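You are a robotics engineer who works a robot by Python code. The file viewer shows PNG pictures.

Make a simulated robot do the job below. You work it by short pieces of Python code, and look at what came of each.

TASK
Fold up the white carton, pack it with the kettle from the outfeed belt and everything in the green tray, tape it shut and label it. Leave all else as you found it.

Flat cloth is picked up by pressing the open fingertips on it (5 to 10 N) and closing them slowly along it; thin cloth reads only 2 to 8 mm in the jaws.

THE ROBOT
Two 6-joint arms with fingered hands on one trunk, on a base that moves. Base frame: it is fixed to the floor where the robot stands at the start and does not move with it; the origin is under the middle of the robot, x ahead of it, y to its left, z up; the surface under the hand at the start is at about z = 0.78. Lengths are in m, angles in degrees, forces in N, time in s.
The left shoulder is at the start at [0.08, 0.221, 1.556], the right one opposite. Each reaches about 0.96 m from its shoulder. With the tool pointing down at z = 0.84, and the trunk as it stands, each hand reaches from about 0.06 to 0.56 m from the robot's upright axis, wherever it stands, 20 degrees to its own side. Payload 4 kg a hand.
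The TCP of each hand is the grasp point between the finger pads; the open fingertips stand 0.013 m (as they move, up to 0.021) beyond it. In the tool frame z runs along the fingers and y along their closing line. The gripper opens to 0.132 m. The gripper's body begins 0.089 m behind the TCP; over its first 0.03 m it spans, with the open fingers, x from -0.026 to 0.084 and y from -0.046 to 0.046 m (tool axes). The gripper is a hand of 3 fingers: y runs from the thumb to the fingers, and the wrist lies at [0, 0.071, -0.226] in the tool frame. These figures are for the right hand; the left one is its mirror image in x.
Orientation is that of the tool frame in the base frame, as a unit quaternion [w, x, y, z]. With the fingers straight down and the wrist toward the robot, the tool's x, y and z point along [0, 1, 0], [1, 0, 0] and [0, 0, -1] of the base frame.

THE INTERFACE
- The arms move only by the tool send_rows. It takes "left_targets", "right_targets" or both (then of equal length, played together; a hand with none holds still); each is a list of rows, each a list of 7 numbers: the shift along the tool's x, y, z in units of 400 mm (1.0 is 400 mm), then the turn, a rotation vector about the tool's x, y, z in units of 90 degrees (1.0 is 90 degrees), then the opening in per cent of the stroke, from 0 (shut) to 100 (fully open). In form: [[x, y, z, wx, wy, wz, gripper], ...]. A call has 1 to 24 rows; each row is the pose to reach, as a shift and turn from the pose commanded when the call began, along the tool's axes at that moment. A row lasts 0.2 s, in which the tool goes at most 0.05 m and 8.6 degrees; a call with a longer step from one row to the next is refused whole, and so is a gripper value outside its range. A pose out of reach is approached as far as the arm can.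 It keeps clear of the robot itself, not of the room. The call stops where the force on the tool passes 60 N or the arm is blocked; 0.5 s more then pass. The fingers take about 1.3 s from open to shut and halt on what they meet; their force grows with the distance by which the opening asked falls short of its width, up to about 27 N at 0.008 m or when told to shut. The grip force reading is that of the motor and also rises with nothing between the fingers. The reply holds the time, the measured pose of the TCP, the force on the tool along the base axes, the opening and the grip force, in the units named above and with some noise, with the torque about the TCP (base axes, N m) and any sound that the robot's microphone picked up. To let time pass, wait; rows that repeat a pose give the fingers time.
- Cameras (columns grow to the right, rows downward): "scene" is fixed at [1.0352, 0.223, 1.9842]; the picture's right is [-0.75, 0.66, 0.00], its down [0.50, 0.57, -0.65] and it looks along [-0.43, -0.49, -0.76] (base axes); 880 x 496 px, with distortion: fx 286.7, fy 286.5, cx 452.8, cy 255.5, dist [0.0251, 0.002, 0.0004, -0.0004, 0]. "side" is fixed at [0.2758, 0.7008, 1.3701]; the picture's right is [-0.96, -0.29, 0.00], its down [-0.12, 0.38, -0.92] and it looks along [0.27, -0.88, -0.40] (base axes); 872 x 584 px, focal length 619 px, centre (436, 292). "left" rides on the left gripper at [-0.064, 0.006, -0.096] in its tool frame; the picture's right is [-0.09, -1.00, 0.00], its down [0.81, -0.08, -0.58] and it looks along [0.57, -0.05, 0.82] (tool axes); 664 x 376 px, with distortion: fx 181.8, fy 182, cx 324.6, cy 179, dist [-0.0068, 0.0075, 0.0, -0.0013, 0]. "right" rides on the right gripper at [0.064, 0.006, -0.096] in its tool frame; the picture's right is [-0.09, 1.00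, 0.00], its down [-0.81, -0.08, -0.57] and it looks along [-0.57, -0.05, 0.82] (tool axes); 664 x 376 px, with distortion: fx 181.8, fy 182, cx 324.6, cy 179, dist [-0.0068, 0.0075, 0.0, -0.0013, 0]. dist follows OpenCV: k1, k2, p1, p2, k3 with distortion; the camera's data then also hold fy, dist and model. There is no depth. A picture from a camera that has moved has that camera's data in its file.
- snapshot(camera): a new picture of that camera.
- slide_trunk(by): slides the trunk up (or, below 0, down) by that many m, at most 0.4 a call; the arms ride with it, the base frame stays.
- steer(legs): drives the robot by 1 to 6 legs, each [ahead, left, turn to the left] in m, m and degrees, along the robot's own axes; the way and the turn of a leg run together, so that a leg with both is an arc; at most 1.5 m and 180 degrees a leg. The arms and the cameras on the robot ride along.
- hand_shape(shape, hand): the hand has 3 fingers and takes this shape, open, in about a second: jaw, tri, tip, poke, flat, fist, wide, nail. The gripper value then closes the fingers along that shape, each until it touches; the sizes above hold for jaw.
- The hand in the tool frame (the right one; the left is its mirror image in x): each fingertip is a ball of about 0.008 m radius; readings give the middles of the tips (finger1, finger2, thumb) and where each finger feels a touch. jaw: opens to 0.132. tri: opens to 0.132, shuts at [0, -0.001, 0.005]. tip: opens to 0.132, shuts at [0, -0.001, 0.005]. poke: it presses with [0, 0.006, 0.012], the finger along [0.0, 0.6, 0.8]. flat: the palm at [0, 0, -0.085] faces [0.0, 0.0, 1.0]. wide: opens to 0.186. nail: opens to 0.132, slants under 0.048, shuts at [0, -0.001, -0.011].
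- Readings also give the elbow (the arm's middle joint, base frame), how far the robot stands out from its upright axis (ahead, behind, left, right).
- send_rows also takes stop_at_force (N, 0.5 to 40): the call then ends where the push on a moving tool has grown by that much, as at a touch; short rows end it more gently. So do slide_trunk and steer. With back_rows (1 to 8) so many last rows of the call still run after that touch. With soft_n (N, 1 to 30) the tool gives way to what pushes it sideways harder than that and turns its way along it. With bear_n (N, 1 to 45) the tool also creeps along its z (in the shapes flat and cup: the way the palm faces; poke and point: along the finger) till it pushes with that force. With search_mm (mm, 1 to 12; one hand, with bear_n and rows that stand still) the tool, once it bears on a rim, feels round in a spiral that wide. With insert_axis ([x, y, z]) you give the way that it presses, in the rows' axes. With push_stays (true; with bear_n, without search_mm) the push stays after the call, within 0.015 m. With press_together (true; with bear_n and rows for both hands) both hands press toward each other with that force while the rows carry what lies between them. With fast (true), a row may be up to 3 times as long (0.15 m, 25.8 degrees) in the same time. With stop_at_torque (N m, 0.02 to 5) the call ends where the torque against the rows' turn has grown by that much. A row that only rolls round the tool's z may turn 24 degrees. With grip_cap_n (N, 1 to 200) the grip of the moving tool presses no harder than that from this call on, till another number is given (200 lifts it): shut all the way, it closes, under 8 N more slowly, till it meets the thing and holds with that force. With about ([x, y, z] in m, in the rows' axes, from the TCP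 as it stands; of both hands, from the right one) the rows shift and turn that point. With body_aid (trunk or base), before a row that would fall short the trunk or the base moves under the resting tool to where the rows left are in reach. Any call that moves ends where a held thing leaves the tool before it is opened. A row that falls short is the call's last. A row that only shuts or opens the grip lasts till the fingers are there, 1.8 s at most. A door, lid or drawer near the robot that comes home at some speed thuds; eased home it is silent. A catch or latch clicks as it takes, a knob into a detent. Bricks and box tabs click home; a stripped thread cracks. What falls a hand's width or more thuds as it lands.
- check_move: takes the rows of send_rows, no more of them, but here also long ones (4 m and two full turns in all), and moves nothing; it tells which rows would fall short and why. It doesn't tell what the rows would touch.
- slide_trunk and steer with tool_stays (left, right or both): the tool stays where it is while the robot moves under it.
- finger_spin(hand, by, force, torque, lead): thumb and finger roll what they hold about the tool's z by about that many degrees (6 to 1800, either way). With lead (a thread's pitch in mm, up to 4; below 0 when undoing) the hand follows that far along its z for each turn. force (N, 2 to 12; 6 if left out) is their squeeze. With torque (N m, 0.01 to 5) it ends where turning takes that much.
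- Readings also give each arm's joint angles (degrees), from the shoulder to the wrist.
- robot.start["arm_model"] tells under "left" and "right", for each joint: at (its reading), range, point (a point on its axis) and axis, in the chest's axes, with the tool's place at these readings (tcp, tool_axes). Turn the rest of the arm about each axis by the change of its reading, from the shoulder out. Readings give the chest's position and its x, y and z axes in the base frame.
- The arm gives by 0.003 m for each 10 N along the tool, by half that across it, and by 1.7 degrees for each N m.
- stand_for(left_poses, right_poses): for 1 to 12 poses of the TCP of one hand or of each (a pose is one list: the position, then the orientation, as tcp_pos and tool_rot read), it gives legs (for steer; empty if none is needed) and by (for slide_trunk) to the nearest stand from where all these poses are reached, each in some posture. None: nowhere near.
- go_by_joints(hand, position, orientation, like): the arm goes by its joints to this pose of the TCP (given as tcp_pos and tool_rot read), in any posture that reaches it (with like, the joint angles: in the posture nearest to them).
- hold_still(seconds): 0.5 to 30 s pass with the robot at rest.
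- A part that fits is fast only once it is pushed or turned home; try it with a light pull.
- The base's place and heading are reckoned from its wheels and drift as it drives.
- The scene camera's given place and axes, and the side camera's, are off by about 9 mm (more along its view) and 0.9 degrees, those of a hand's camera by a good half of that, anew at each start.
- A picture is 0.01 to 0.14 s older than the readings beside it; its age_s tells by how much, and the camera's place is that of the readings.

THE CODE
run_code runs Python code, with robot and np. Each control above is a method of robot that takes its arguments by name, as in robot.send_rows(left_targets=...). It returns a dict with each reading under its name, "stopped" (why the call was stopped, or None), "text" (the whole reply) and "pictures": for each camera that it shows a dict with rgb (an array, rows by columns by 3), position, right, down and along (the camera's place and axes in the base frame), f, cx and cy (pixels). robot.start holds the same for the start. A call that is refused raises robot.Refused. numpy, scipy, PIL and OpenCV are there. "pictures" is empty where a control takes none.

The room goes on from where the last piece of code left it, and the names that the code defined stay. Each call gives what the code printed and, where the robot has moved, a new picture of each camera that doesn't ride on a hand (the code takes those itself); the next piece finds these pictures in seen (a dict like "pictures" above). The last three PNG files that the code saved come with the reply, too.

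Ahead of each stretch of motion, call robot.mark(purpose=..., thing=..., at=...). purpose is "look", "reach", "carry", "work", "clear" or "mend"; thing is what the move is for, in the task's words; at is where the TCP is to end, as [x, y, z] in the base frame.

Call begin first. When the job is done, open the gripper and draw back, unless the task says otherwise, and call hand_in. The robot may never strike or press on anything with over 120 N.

Request:
begin()

```text
The code runs in /workdir/runs/start0.
t: 0.0
left_tcp_pos: [0.6452, 0.2223, 0.9858]
left_tool_rot: [0.0, 0.707, 0.708, 0.0]
left_force: [0.1, 0.6, -0.3]
left_torque: [0.03, 0.02, 0.01]
left_grip_width: 0.1318
left_grip_force: 0.0
left_shape: jaw
left_fingertips: [[-0.012, 0.0746, 0.005], [0.012, 0.0745, 0.0048], [0.0001, -0.0744, 0.0041]]
left_joint angles: [0.0, 51.8, 0.0, 20.4, 0.0, -112.0, 0.0]
left_elbow: [0.4022, 0.2216, 1.3538]
right_tcp_pos: [0.5251, -0.2119, 0.877]
right_tool_rot: [-0.001, 0.707, 0.707, -0.001]
right_force: [0.1, -0.4, 0.2]
right_torque: [0.0, -0.01, -0.01]
right_grip_width: 0.1317
right_grip_force: 0.0
right_shape: jaw
right_fingertips: [[0.0134, 0.0736, 0.0051], [-0.0113, 0.0748, 0.0049], [0.0003, -0.0748, 0.0036]]
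right_joint angles: [-0.9, 25.0, 0.0, 49.7, 0.7, -114.6, 1.0]
right_elbow: [0.2707, -0.2193, 1.2316]
trunk travel left (down, up): [-0.809, 0.031]
robot x, y, heading: [0.0037, 0.0031, -0.1]
stands out: [0.771, 0.29, 0.293, 0.294]
chest position: [0.0067, 0.0003, 1.5563]
chest axes: [[1.0, 0.0, -0.0035], [0.0, 1.0, 0.0], [0.0035, 0.0, 1.0]]
at 0 s; pictures: scene, side
```

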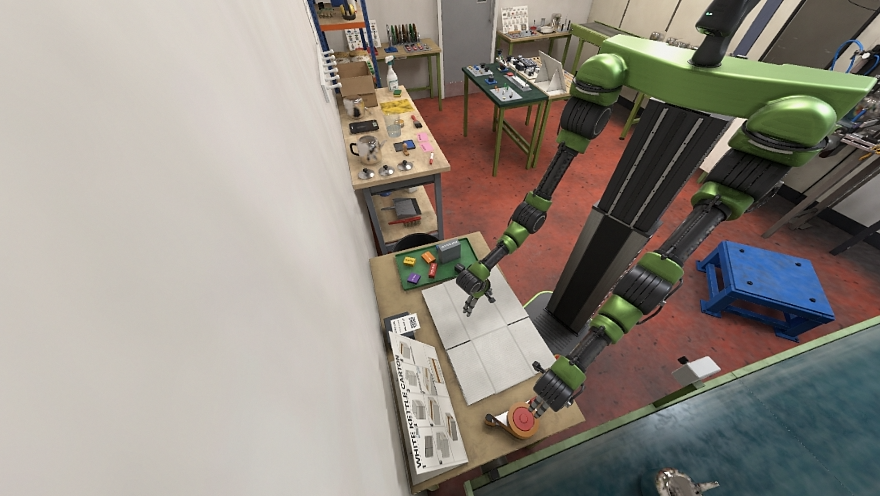

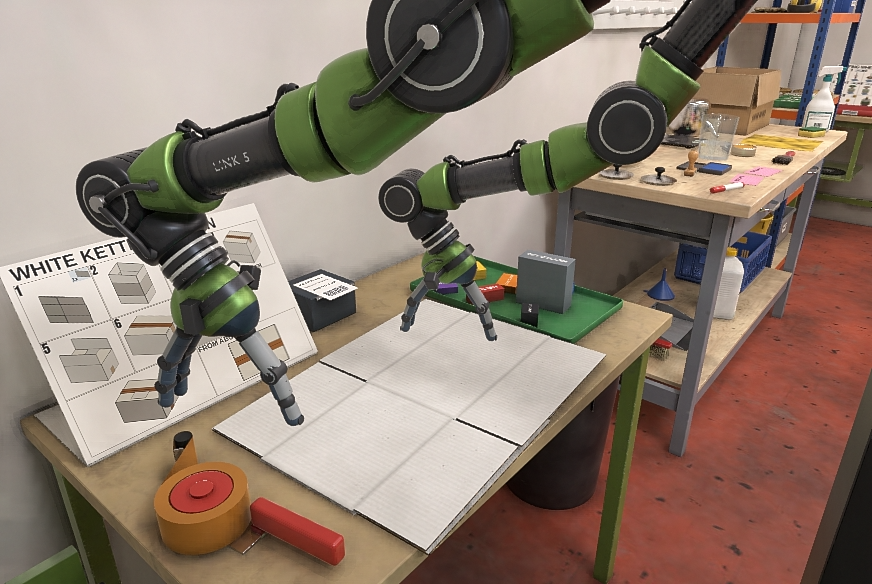

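```python
from PIL import Image
import numpy as np, cv2, json
print(robot.start.keys())
print(robot.start['text'] if 'text' in robot.start else '')
print(robot.start['arm_model'])
def save(img,name,scale=1):
    im=Image.fromarray(np.asarray(img).astype(np.uint8))
    if scale!=1: im=im.resize((int(im.width*scale),int(im.height*scale)),Image.LANCZOS)
    im.save(name)
P={}
for c in ['left','right']:
    r=robot.snapshot(camera=c)
    p=r['pictures'][c]; P[c]=p
    print({k:v for k,v in p.items() if k!='rgb'})
    save(p['rgb'],c+'.png',2)
```

```text
dict_keys(['stopped', 'text', 't', 'left_tcp_pos', 'left_tool_rot', 'left_force', 'left_torque', 'left_grip_width', 'left_grip_force', 'left_shape', 'left_fingertips', 'left_joint angles', 'left_elbow', 'right_tcp_pos', 'right_tool_rot', 'right_force', 'right_torque', 'right_grip_width', 'right_grip_force', 'right_shape', 'right_fingertips', 'right_joint angles', 'right_elbow', 'trunk travel left (down, up)', 'robot x, y, heading', 'stands out', 'chest position', 'chest axes', 'pictures', 'arm_model'])
t: 0.0
left_tcp_pos: [0.6452, 0.2223, 0.9858]
left_tool_rot: [0.0, 0.707, 0.708, 0.0]
left_force: [0.1, 0.6, -0.3]
left_torque: [0.03, 0.02, 0.01]
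left_grip_width: 0.1318
left_grip_force: 0.0
left_shape: jaw
left_fingertips: [[-0.012, 0.0746, 0.005], [0.012, 0.0745, 0.0048], [0.0001, -0.0744, 0.0041]]
left_joint angles: [0.0, 51.8, 0.0, 20.4, 0.0, -112.0, 0.0]
left_elbow: [0.4022, 0.2216, 1.3538]
right_tcp_pos: [0.5251, -0.2119, 0.877]
right_tool_rot: [-0.001, 0.707, 0.707, -0.001]
right_force: [0.1, -0.4, 0.2]
right_torque: [0.0, -0.01, -0.01]
right_grip_width: 0.1317
right_grip_force: 0.0
right_shape: jaw
right_fingertips: [[0.0134, 0.0736, 0.0051], [-0.0113, 0.0748, 0.0049], [0.0003, -0.0748, 0.0036]]
right_joint angles: [-0.9, 25.0, 0.0, 49.7, 0.7, -114.6, 1.0]
right_elbow: [0.2707, -0.2193, 1.2316]
trunk travel left (down, up): [-0.809, 0.031]
robot x, y, heading: [0.0037, 0.0031, -0.1]
stands out: [0.771, 0.29, 0.293, 0.294]
chest position: [0.0067, 0.0003, 1.5563]
chest axes: [[1.0, 0.0, -0.0035], [0.0, 1.0, 0.0], [0.0035, 0.0, 1.0]]
{'left': {'at': [0.03, 51.77, 0.0, 20.38, -0.02, -112.05, -0.03], 'range': [[-107.0, 107.0], [-66.0, 124.0], [0.0, 0.0], [2.0, 147.0], [-164.0, 164.0], [-115.0, 115.0], [-172.0, 172.0]], 'point': [[0.0742, 0.2208, 0.104], [0.0746, 0.2208, 0.0004], [0.1632, 0.2209, -0.0689], [0.3933, 0.221, -0.2007], [0.4861, 0.2211, -0.27], [0.7077, 0.2212, -0.3405], [0.663, 0.2212, -0.3944]], 'axis': [[-0.0035, 0.0, 1.0], [0.0006, -1.0, 0.0], [0.0, 0.0, 0.0], [0.0006, -1.0, 0.0], [-0.9529, -0.0006, 0.3031], [0.0005, -1.0, -0.0004], [0.6387, 0.0, 0.7695]], 'slides': [False, False, False, False, False, False, False], 'tcp': [0.6382, 0.2212, -0.5665], 'tool_axes': [[-0.0001, 1.0, 0.0001], [1.0, 0.0, 0.0053], [0.0053, 0.0001, -1.0]]}, 'right': {'at': [-0.92, 24.99, 0.0, 49.73, 0.65, -114.57, 0.97], 'range': [[-107.0, 107.0], [-66.0, 124.0], [0.0, 0.0], [2.0, 147.0], [-164.0, 164.0], [-115.0, 115.0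], [-172.0, 172.0]], 'point': [[0.0742, -0.2209, 0.104], [0.0746, -0.2209, 0.0004], [0.1224, -0.2201, -0.1014], [0.2685, -0.2177, -0.3228], [0.3642, -0.2162, -0.3879], [0.5888, -0.2126, -0.4485], [0.5441, -0.2126, -0.5024]], 'axis': [[0.0035, 0.0, -1.0], [0.0161, -0.9999, 0.0], [0.0, 0.0, 0.0], [0.0161, -0.9999, 0.0], [0.9654, 0.0156, -0.2603], [0.0132, -0.9999, -0.011], [-0.6382, 0.0, -0.7699]], 'slides': [False, False, False, False, False, False, False], 'tcp': [0.5194, -0.2126, -0.6745], 'tool_axes': [[-0.0001, 1.0, 0.0001], [1.0, 0.0001, 0.006], [0.006, 0.0001, -1.0]]}}
{'position': array([0.6513, 0.1565, 1.0817]), 'right': array([-9.959e-01, -9.040e-02, -4.000e-04]), 'down': array([-0.0741,  0.8146,  0.5752]), 'along': array([-0.0517,  0.5729, -0.8181]), 'f': 181.8, 'cx': 324.6, 'cy': 179.0, 'fy': 182.0, 'dist': array([-0.0068,  0.0075,  0.    , -0.0013,  0.    ]), 'model': 'radial', 'age_s': 0.033}
{'position': array([ 0.5312, -0.1476,  0.9745]), 'right': array([ 0.9957, -0.0925, -0.0012]), 'down': array([-0.0751, -0.8151,  0.5744]), 'along': array([-0.0542, -0.5719, -0.8186]), 'f': 181.8, 'cx': 324.6, 'cy': 179.0, 'fy': 182.0, 'dist': array([-0.0068,  0.0075,  0.    , -0.0013,  0.    ]), 'model': 'radial', 'age_s': 0.03}
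at 0 s; pictures: left.png, right.png
```

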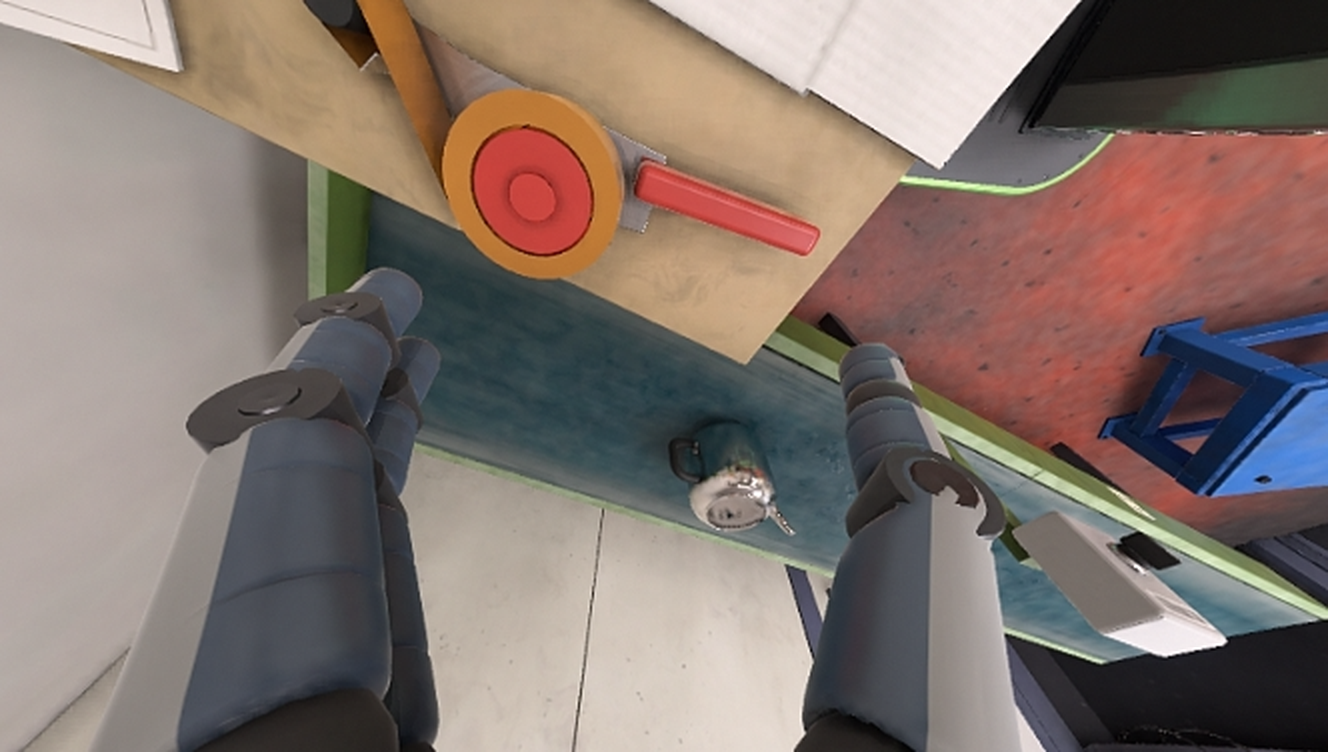

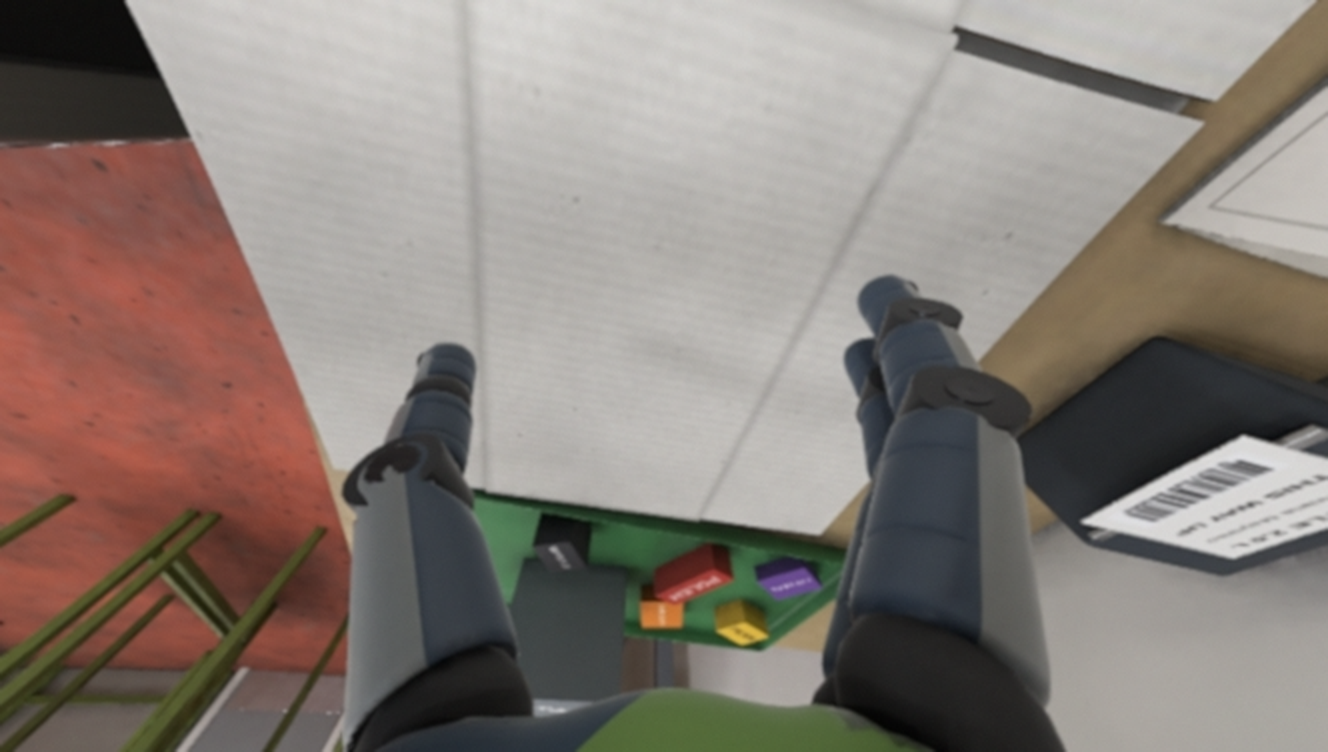

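```python
S0=robot.start['pictures']
for c in S0: print(c,{k:v for k,v in S0[c].items() if k!='rgb'})
def crop(img,box,name,scale=4,rot=0):
    im=Image.fromarray(np.asarray(img).astype(np.uint8)).crop(box)
    im=im.resize((int(im.width*scale),int(im.height*scale)),Image.LANCZOS)
    if rot: im=im.rotate(rot,expand=True,resample=Image.BICUBIC)
    im.save(name)
def avg(cam,n=8):
    ps=[robot.snapshot(camera=cam)['pictures'][cam] for i in range(n)]
    p=dict(ps[-1]); p['rgb']=np.mean([q['rgb'].astype(float) for q in ps],0)
    return p
A={c:avg(c) for c in ['scene','side']}
crop(A['side']['rgb'],(0,190,330,480),'a.png',4)
crop(A['scene']['rgb'],(370,320,490,490),'b.png',7,rot=-100)
crop(A['scene']['rgb'],(350,210,620,496),'c.png',4)
```

```text
scene {'position': array([1.0352, 0.223 , 1.9842]), 'right': array([-0.7519,  0.6592,  0.    ]), 'down': array([ 0.503 ,  0.5737, -0.6464]), 'along': array([-0.4262, -0.4861, -0.763 ]), 'f': 286.7, 'cx': 452.8, 'cy': 255.5, 'fy': 286.5, 'dist': array([ 0.0251,  0.002 ,  0.0004, -0.0004,  0.    ]), 'model': 'radial', 'age_s': 0.086}
right {'position': array([ 0.5312, -0.1476,  0.9745]), 'right': array([ 0.9957, -0.0925, -0.0012]), 'down': array([-0.0751, -0.8151,  0.5744]), 'along': array([-0.0542, -0.5719, -0.8186]), 'f': 181.8, 'cx': 324.6, 'cy': 179.0, 'fy': 182.0, 'dist': array([-0.0068,  0.0075,  0.    , -0.0013,  0.    ]), 'model': 'radial', 'age_s': 0.03}
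left {'position': array([0.6513, 0.1565, 1.0817]), 'right': array([-9.959e-01, -9.040e-02, -4.000e-04]), 'down': array([-0.0741,  0.8146,  0.5752]), 'along': array([-0.0517,  0.5729, -0.8181]), 'f': 181.8, 'cx': 324.6, 'cy': 179.0, 'fy': 182.0, 'dist': array([-0.0068,  0.0075,  0.    , -0.0013,  0.    ]), 'model': 'radial', 'age_s': 0.033}
side {'position': array([0.2758, 0.7008, 1.3701]), 'right': array([-0.9557, -0.2944,  0.    ]), 'down': array([-0.1183,  0.3839, -0.9158]), 'along': array([ 0.2696, -0.8752, -0.4017]), 'f': 619.2, 'cx': 436.0, 'cy': 292.0, 'age_s': 0.076}
at 0 s; pictures: a.png, b.png, c.png
```

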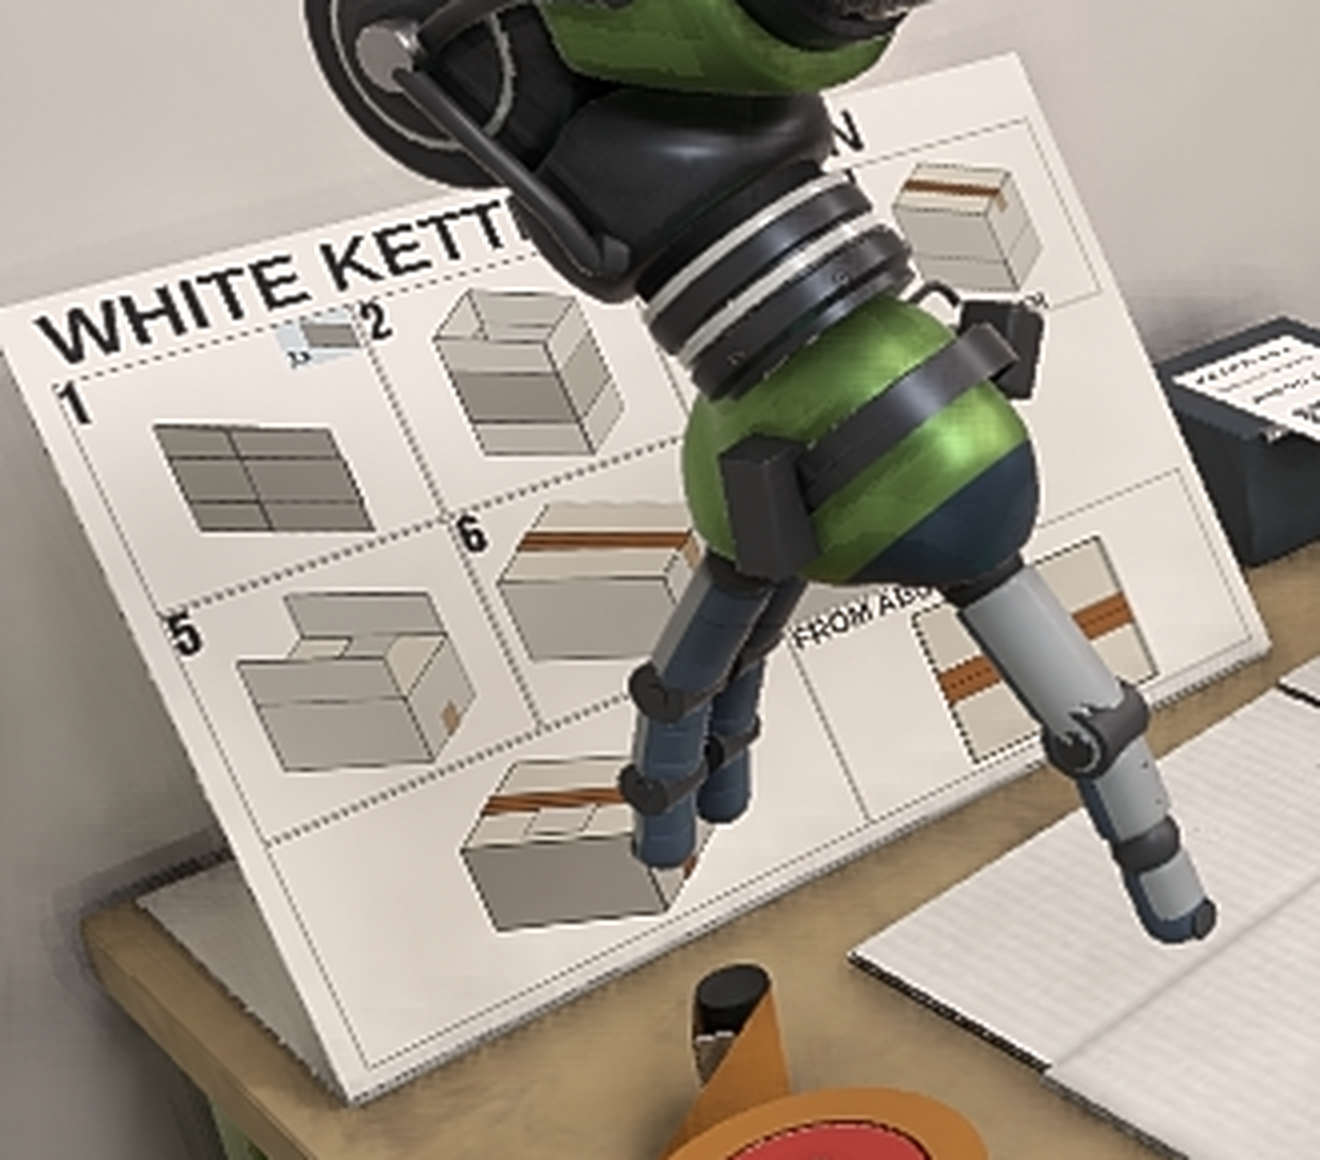

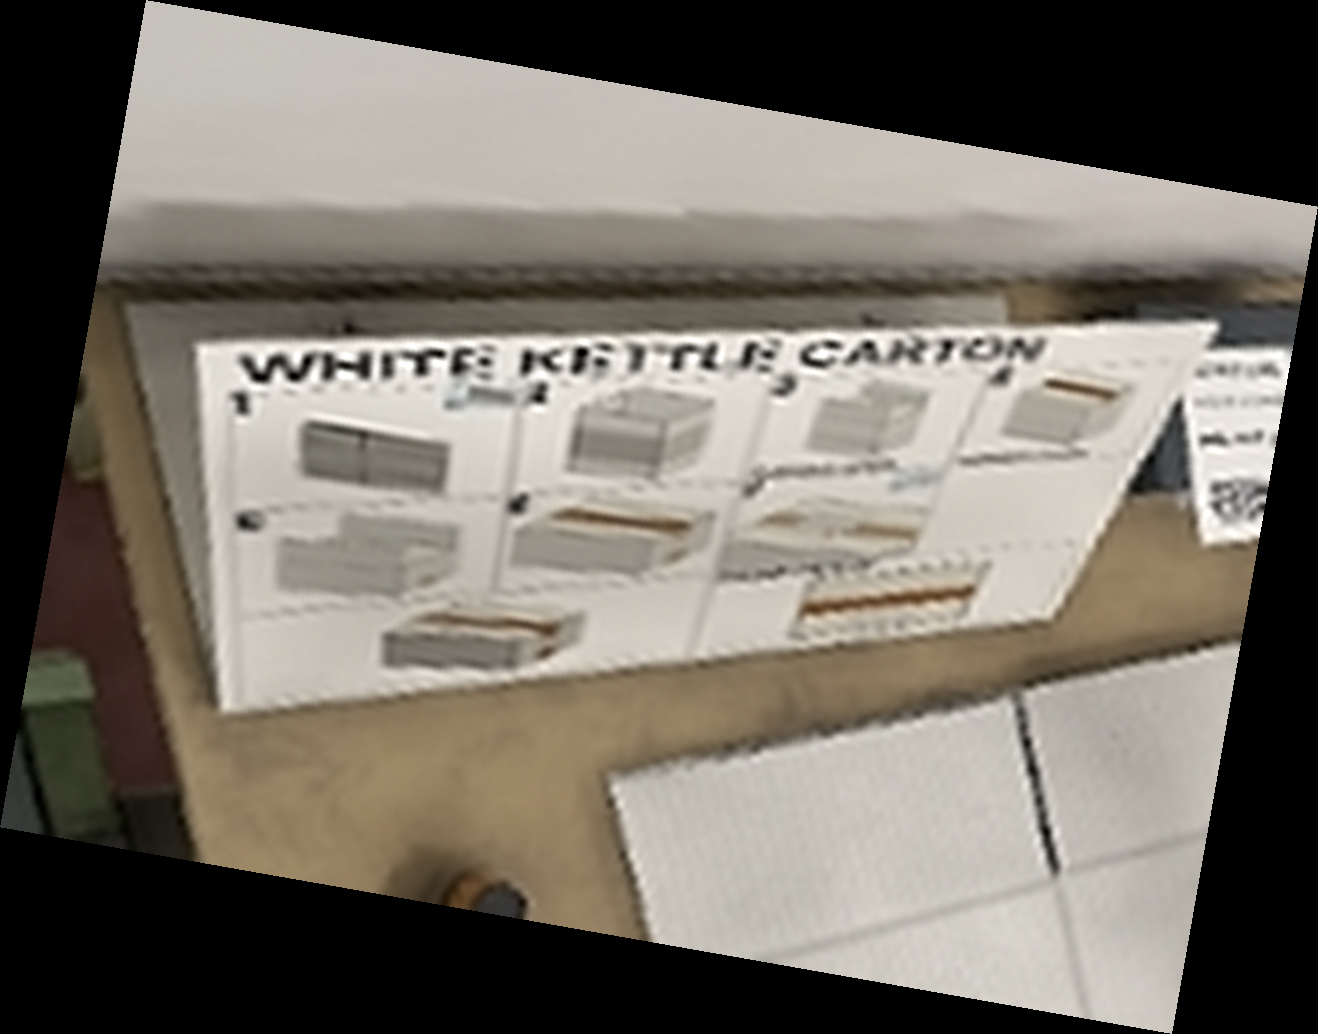

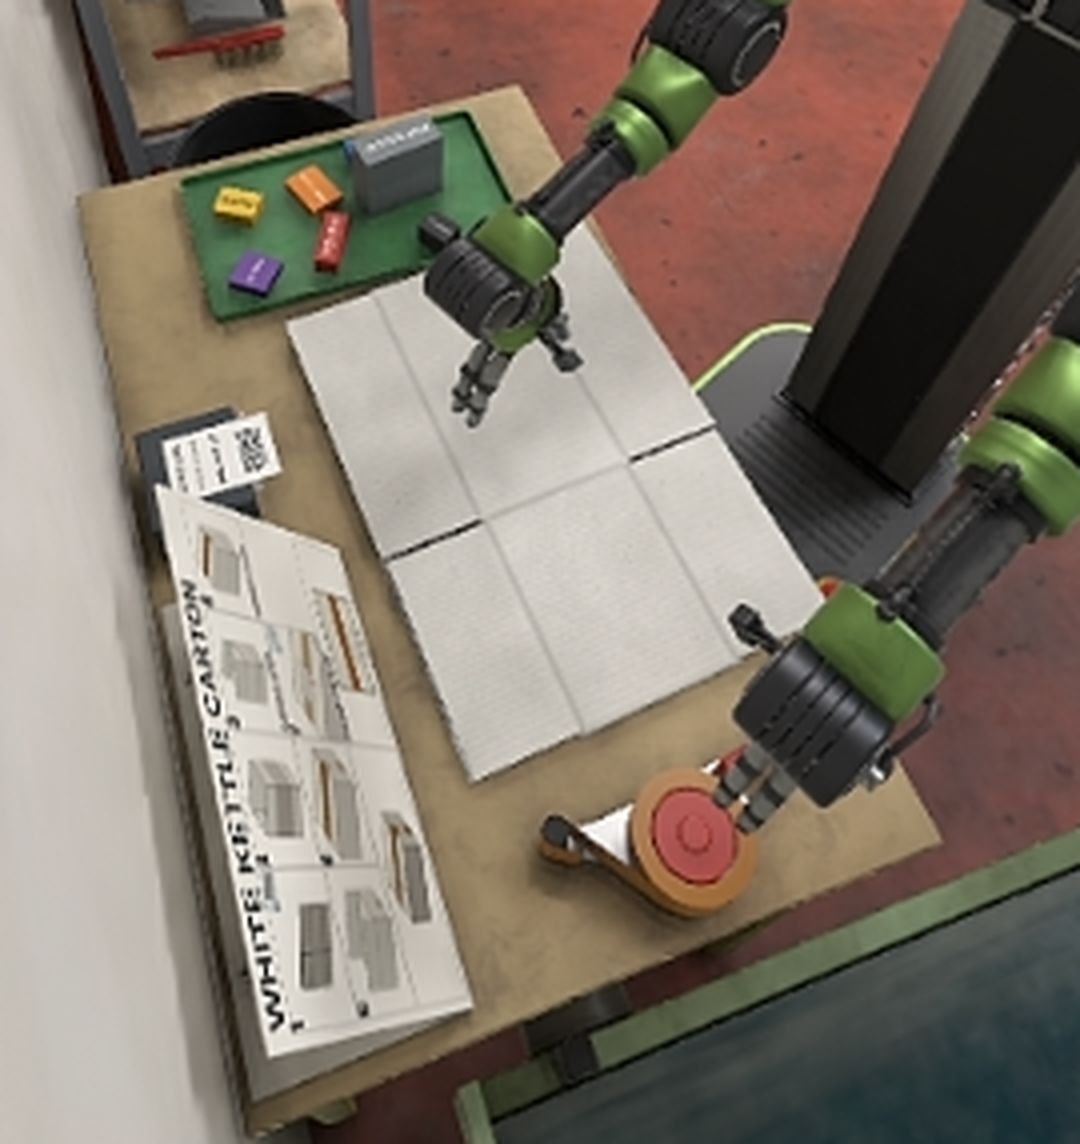

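```python
from PIL import ImageDraw
from scipy.spatial.transform import Rotation as Rot
def KD(p):
    K=np.array([[p['f'],0,p['cx']],[0,p.get('fy',p['f']),p['cy']],[0,0,1.]])
    return K,np.array(p.get('dist',np.zeros(5)),float)
def RC(p): return np.array([p['right'],p['down'],p['along']],float)
def proj(p,X):
    X=np.asarray(X,float); sh=X.shape[:-1]
    c=(X.reshape(-1,3)-p['position'])@RC(p).T
    K,D=KD(p); z=np.where(c[:,2]>1e-3,c[:,2],np.nan)
    x=c[:,0]/z;y=c[:,1]/z;r2=x*x+y*y
    k=1+D[0]*r2+D[1]*r2**2+D[4]*r2**3
    xd=x*k+2*D[2]*x*y+D[3]*(r2+2*x*x); yd=y*k+D[2]*(r2+2*y*y)+2*D[3]*x*y
    return np.stack([K[0,0]*xd+K[0,2],K[1,1]*yd+K[1,2]],-1).reshape(sh+(2,))
def ray(p,uv):
    K,D=KD(p)
    n=cv2.undistortPointsIter(np.array([[uv]],float),K,D,None,None,(3,50,1e-9))[0,0]
    d=RC(p).T@np.array([n[0],n[1],1]); return d/np.linalg.norm(d)
def onz(p,uv,z):
    d=ray(p,uv); return p['position']+d*(z-p['position'][2])/d[2]
def onplane(p,uv,p0,n):
    d=ray(p,uv); return p['position']+d*np.dot(np.array(p0)-p['position'],n)/np.dot(d,n)
def tri(*obs):
    M=np.zeros((3,3));b=np.zeros(3)
    for p,uv in obs:
        d=ray(p,uv);Q=np.eye(3)-np.outer(d,d);M+=Q;b+=Q@p['position']
    X=np.linalg.solve(M,b)
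    return X,[round(float(np.linalg.norm(np.cross(X-p['position'],ray(p,uv)))),4) for p,uv in obs]
def ortho(p,z,xr,yr,name=None,res=0.001,grid=0.05):
    # up = +x, left=+y
    xs=np.arange(xr[1],xr[0],-res);ys=np.arange(yr[1],yr[0],-res)
    X=np.stack(list(np.meshgrid(xs,ys,indexing='ij'))+[np.full((len(xs),len(ys)),z)],-1)
    uv=np.nan_to_num(proj(p,X),nan=-100).astype(np.float32)
    im=cv2.remap(np.asarray(p['rgb'],np.float32),uv[...,0],uv[...,1],cv2.INTER_CUBIC)
    im=Image.fromarray(np.clip(im,0,255).astype(np.uint8));d=ImageDraw.Draw(im,'RGBA')
    if grid:
        for x in np.arange(np.ceil(xr[0]/grid)*grid,xr[1],grid):
            r=(xr[1]-x)/res;d.line([(0,r),(im.width,r)],fill=(0,255,255,70));d.text((2,r-11),'%.2f'%x,fill=(0,0,255,255))
        for y in np.arange(np.ceil(yr[0]/grid)*grid,yr[1],grid):
            c=(yr[1]-y)/res;d.line([(c,0),(c,im.height)],fill=(0,255,255,70));d.text((c+2,2),'%.2f'%y,fill=(0,0,255,255))
    if name: im.save(name)
    return im
ortho(A['scene'],0.785,(0.2,1.05),(-0.8,0.5),'a.png')
ortho(A['side'],0.785,(0.2,1.05),(-0.8,0.5),'b.png')
save(A['side']['rgb'],'c.png',1.8)
```

```text
at 0 s; pictures: a.png, b.png, c.png
```

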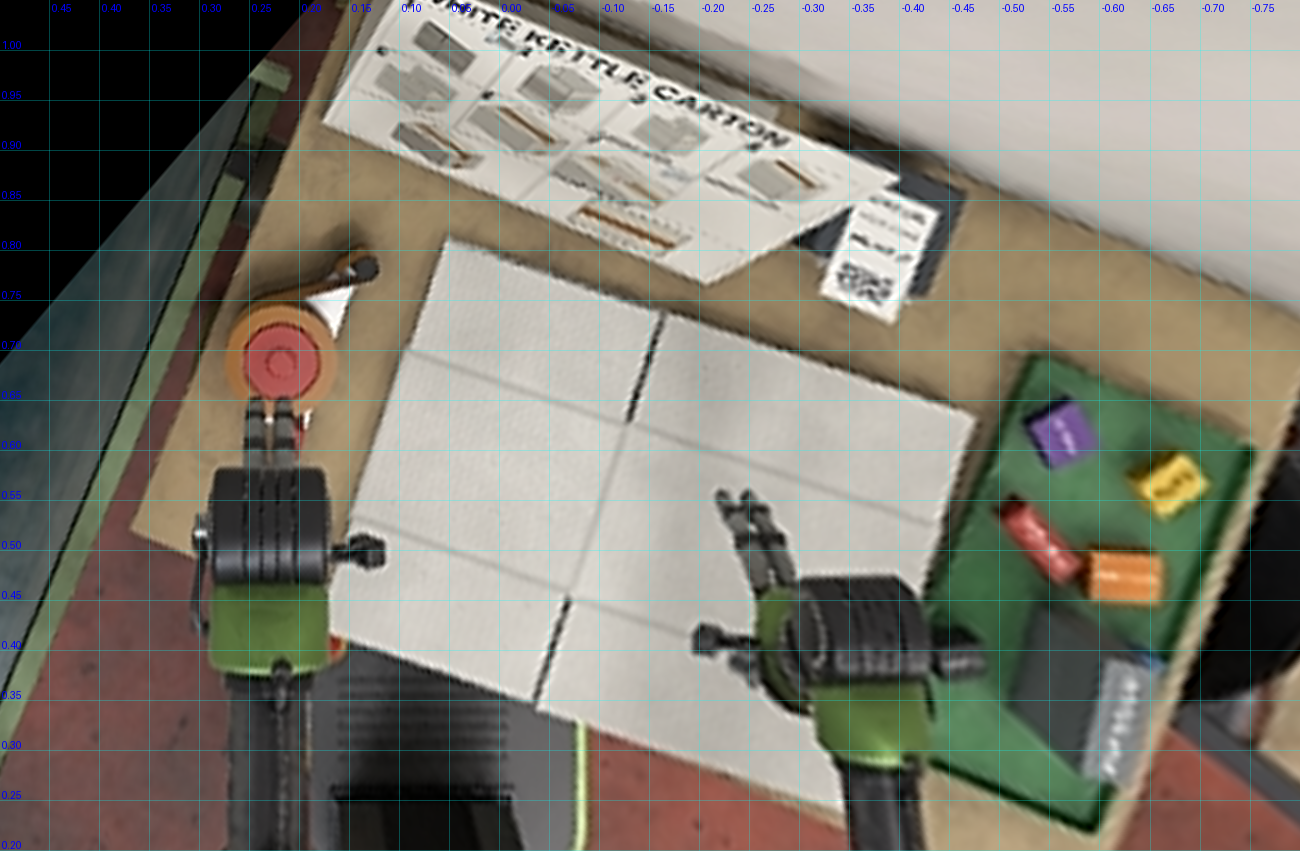

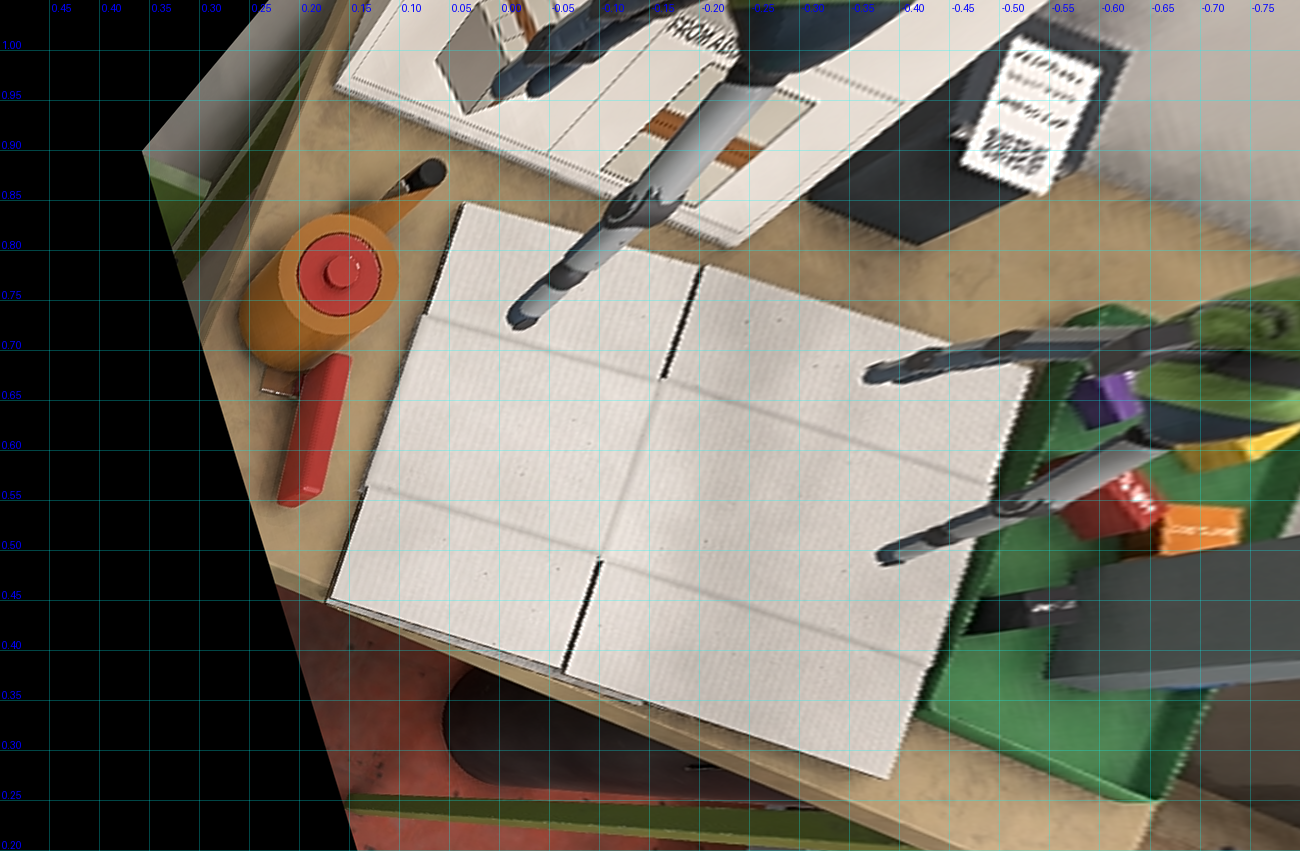

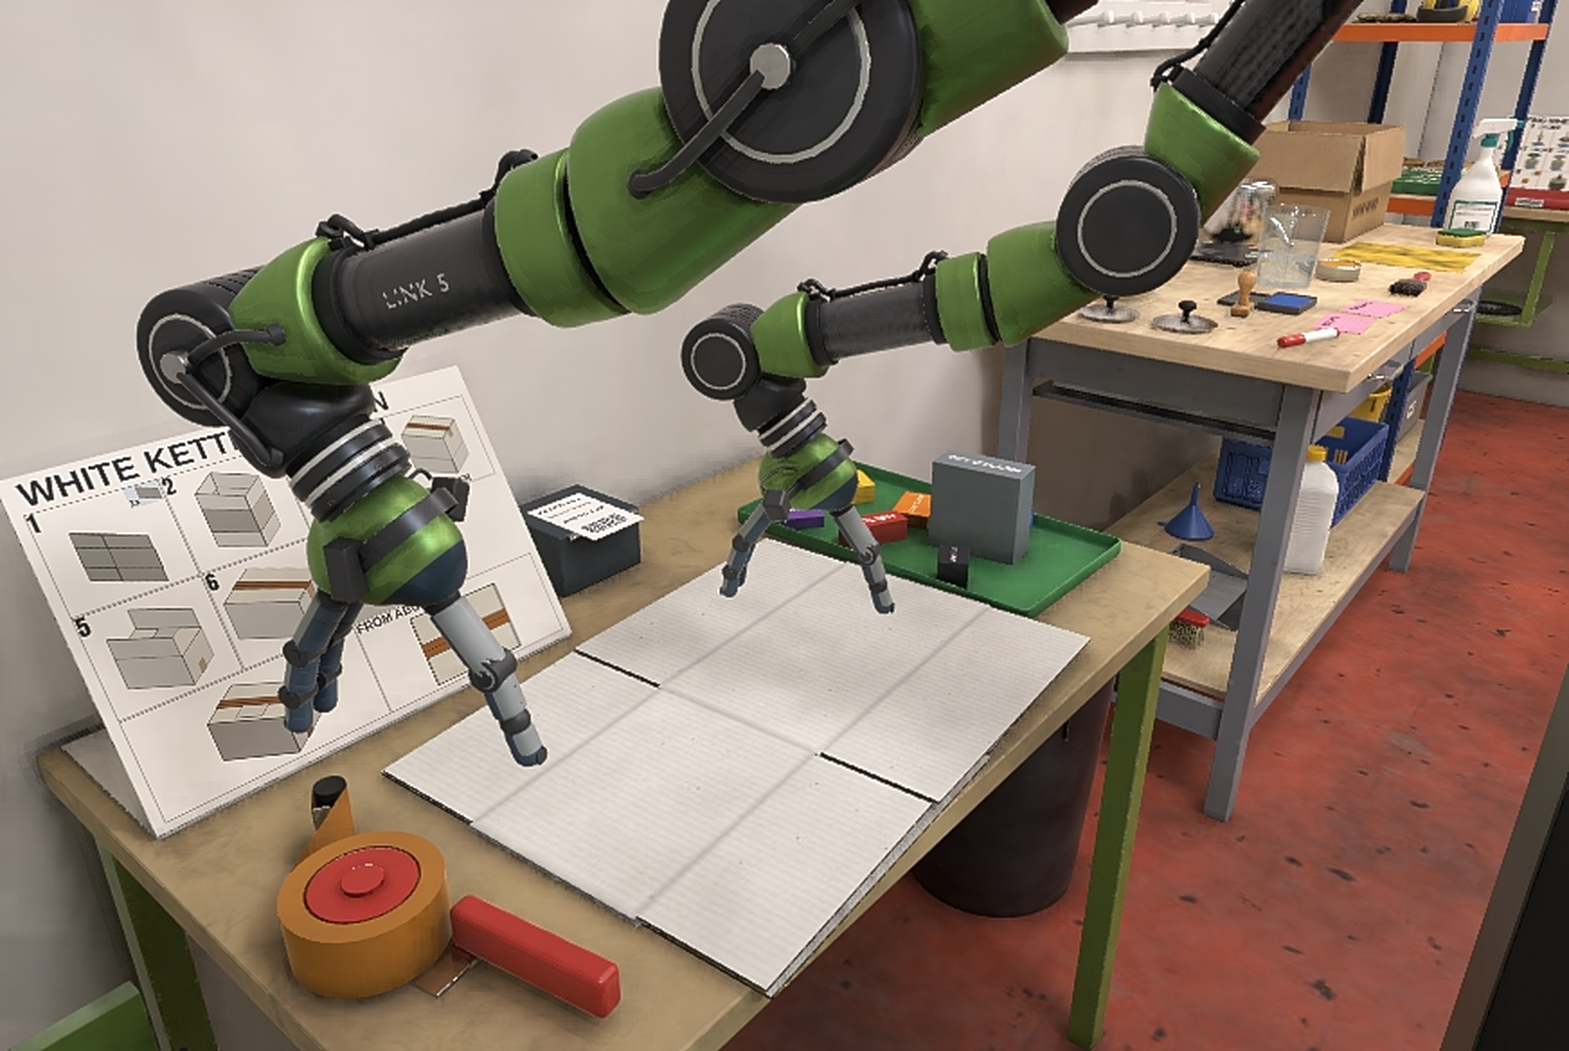

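```python
def Rq(q): return Rot.from_quat([q[1],q[2],q[3],q[0]]).as_matrix()
def qR(R):
    q=Rot.from_matrix(R).as_quat(); return [float(q[3]),float(q[0]),float(q[1]),float(q[2])]
def tips(r,h): return np.array(r[h+'_tcp_pos'])+np.array(r[h+'_fingertips'])@Rq(r[h+'_tool_rot']).T
def zoom(p,box,name,scale=4,pts=None,step=10,lines=None,gain=1):
    im=Image.fromarray(np.clip(np.asarray(p['rgb'],float)*gain,0,255).astype(np.uint8)).crop(box)
    im=im.resize((int(im.width*scale),int(im.height*scale)),Image.BICUBIC);d=ImageDraw.Draw(im,'RGBA')
    T=lambda u,v:((u-box[0]+.5)*scale,(v-box[1]+.5)*scale)
    if step:
        for u in range(int(np.ceil(box[0]/step)*step),box[2],step):
            x,_=T(u,0);d.line([(x,0),(x,im.height)],fill=(0,255,255,45));d.text((x+2,2),str(u),fill=(255,0,255,255))
        for v in range(int(np.ceil(box[1]/step)*step),box[3],step):
            _,y=T(0,v);d.line([(0,y),(im.width,y)],fill=(0,255,255,45));d.text((2,y+1),str(v),fill=(255,0,255,255))
    if pts is not None:
        for i,uv in enumerate(proj(p,np.array(pts,float).reshape(-1,3))):
            if np.isfinite(uv).all():
                x,y=T(*uv);d.ellipse([x-3,y-3,x+3,y+3],outline=(255,0,0,255))
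    if lines is not None:
        for a,b in lines:
            uv=proj(p,np.linspace(a,b,12))
            if np.isfinite(uv).all(): d.line([T(*w) for w in uv],fill=(255,0,0,200))
    if name: im.save(name)
    return im
r0=robot.start
TP=np.vstack([tips(r0,'left'),tips(r0,'right')]);print(TP)
for c in ['scene','side']: print(proj(A[c],TP).round(1))
zoom(A['scene'],(410,270,570,450),'a.png',7,TP)
zoom(A['side'],(140,340,440,570),'b.png',5,TP)
zoom(A['side'],(310,270,680,470),'c.png',4,TP)
```

```text
[[ 0.71981689  0.21040545  0.9808    ]
 [ 0.71968296  0.23440529  0.981     ]
 [ 0.57079993  0.22229484  0.9817    ]
 [ 0.59868528 -0.1985      0.87169182]
 [ 0.59988584 -0.2232      0.87188842]
 [ 0.45029012 -0.2116      0.87361161]]
[[525.8 409.6]
 [532.  416.1]
 [557.4 379.7]
 [464.5 315.1]
 [460.4 311.5]
 [486.4 293.7]]
[[190.2 393.6]
 [176.3 404.9]
 [302.5 421.7]
 [410.7 334.1]
 [414.7 327.7]
 [496.3 341.6]]
at 0 s; pictures: a.png, b.png, c.png
```

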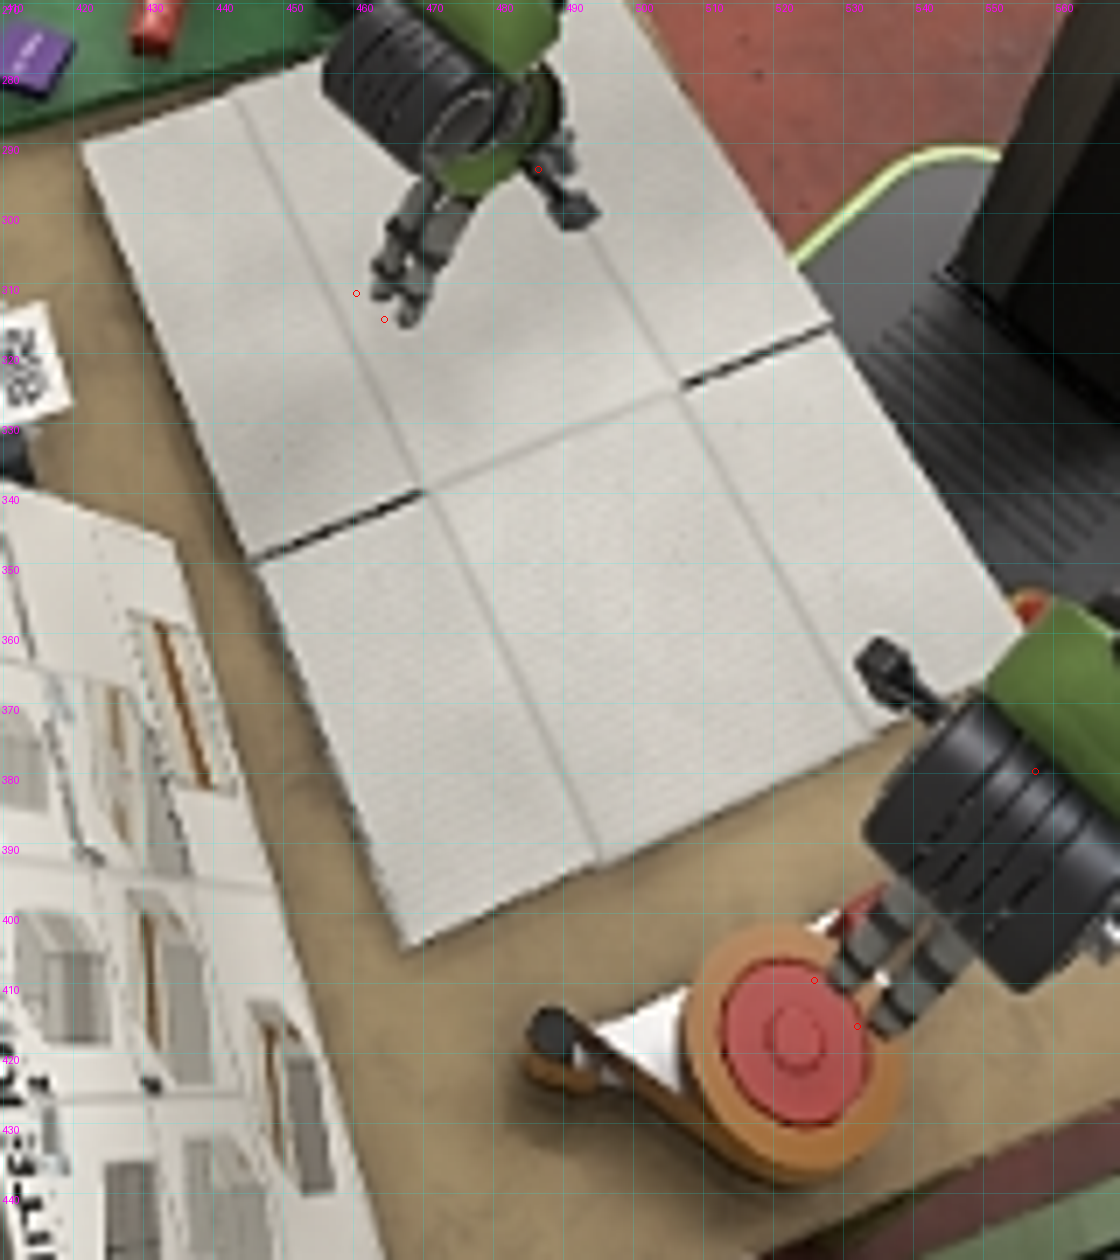

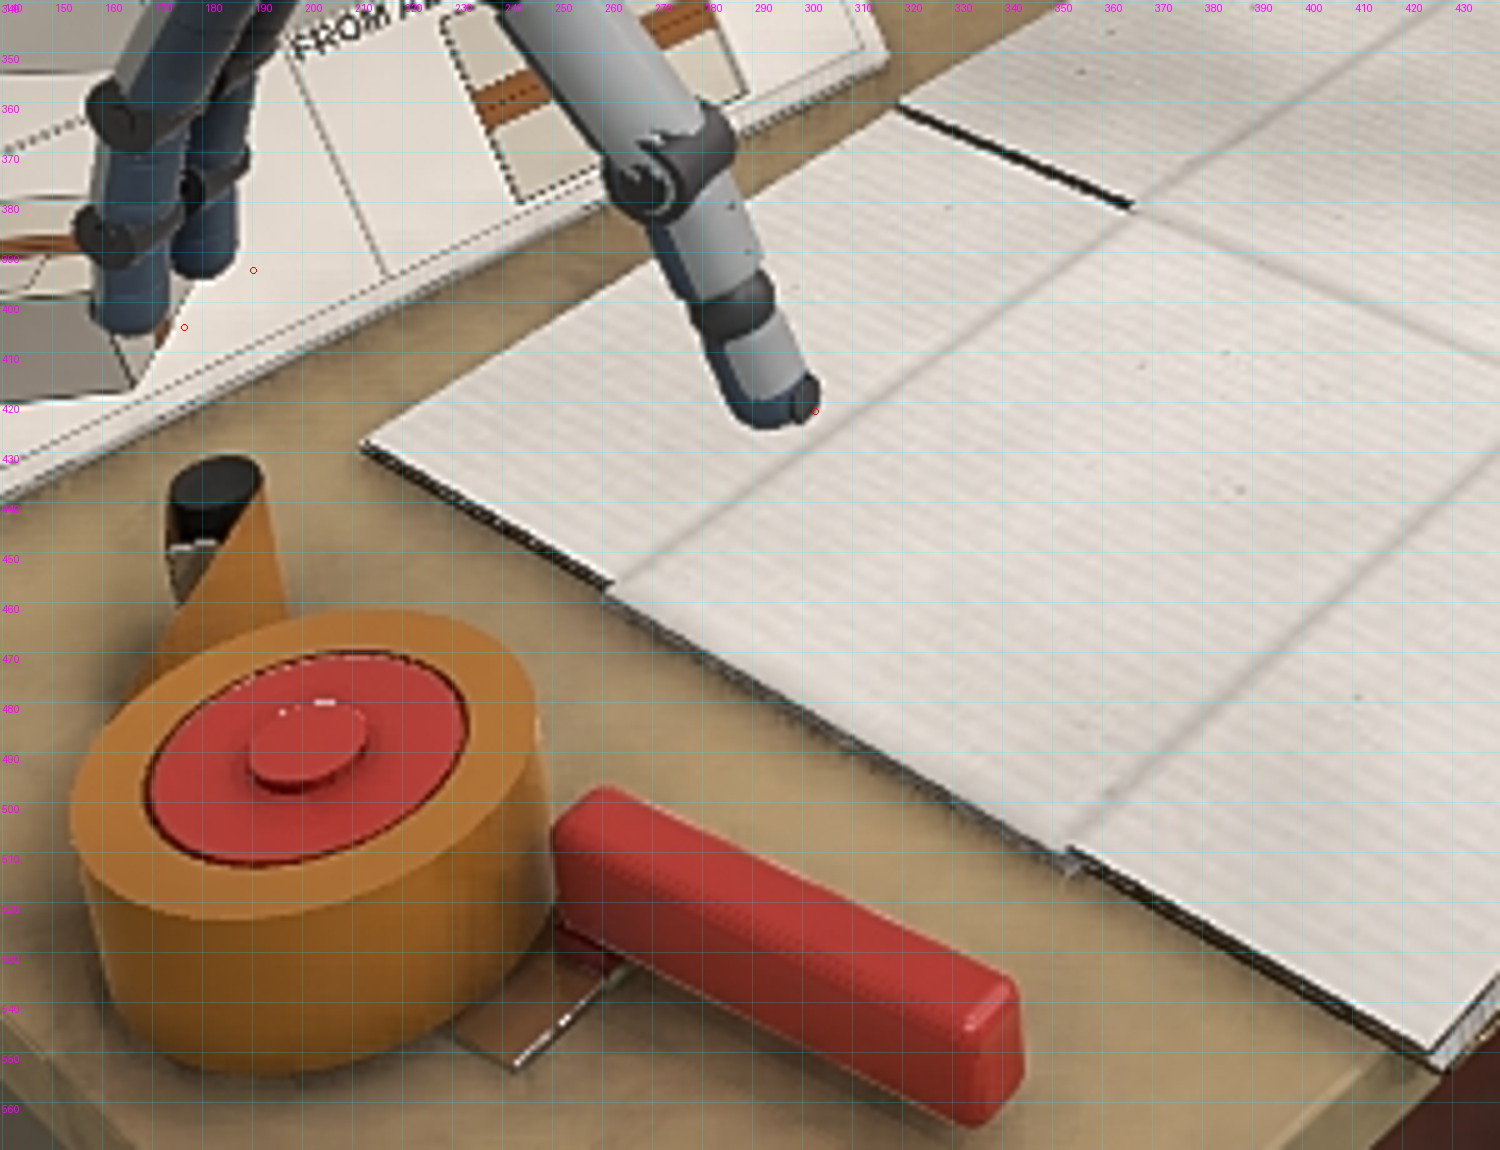

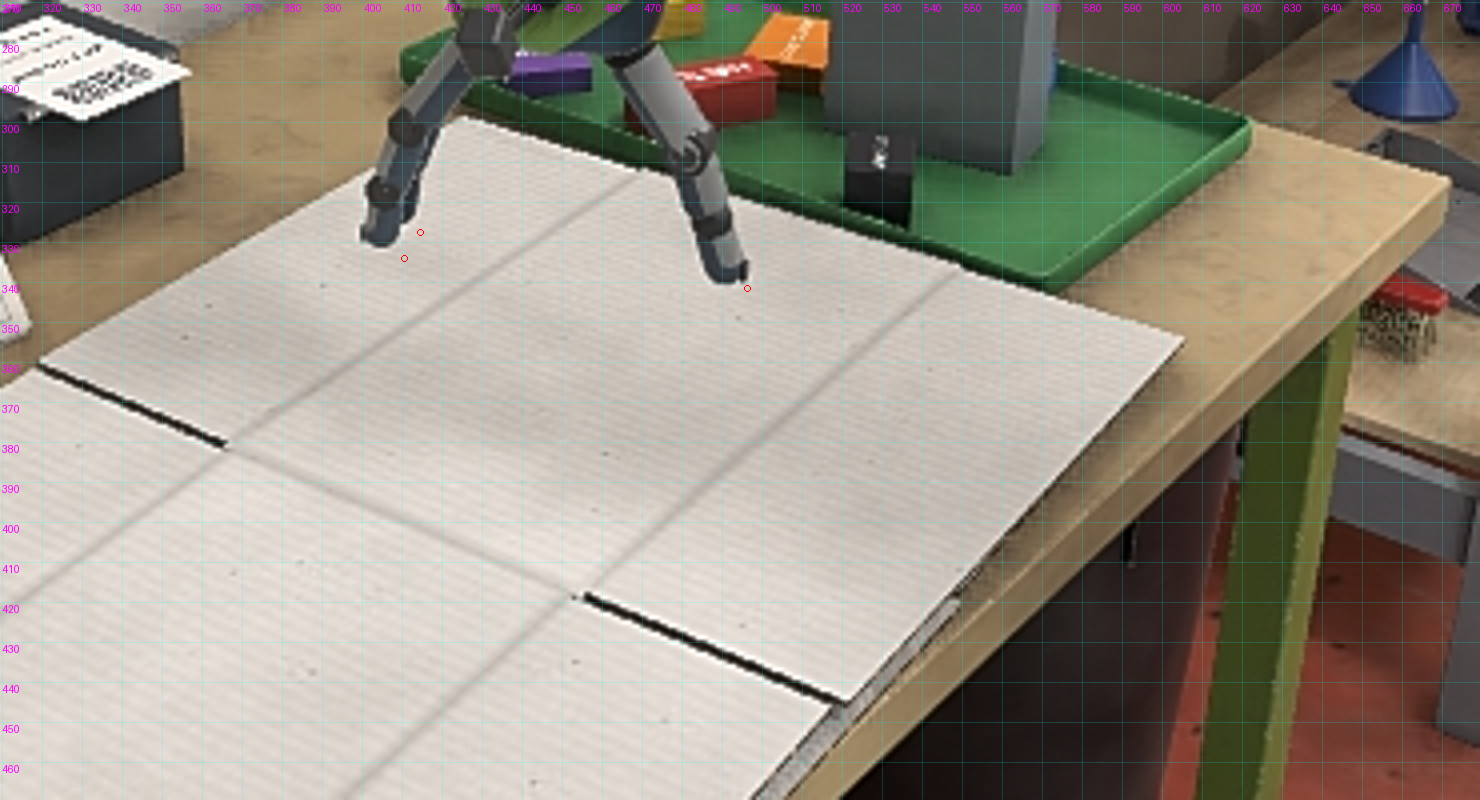

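```python
A['left']=avg('left');A['right']=avg('right')
zoom(A['left'],(120,0,560,290),'a.png',3.5,TP,step=20)
zoom(A['right'],(150,0,664,340),'b.png',3,TP,step=20)
zoom(A['scene'],(360,220,500,350),'c.png',9,TP)
```

```text
at 0 s; pictures: a.png, b.png, c.png
```

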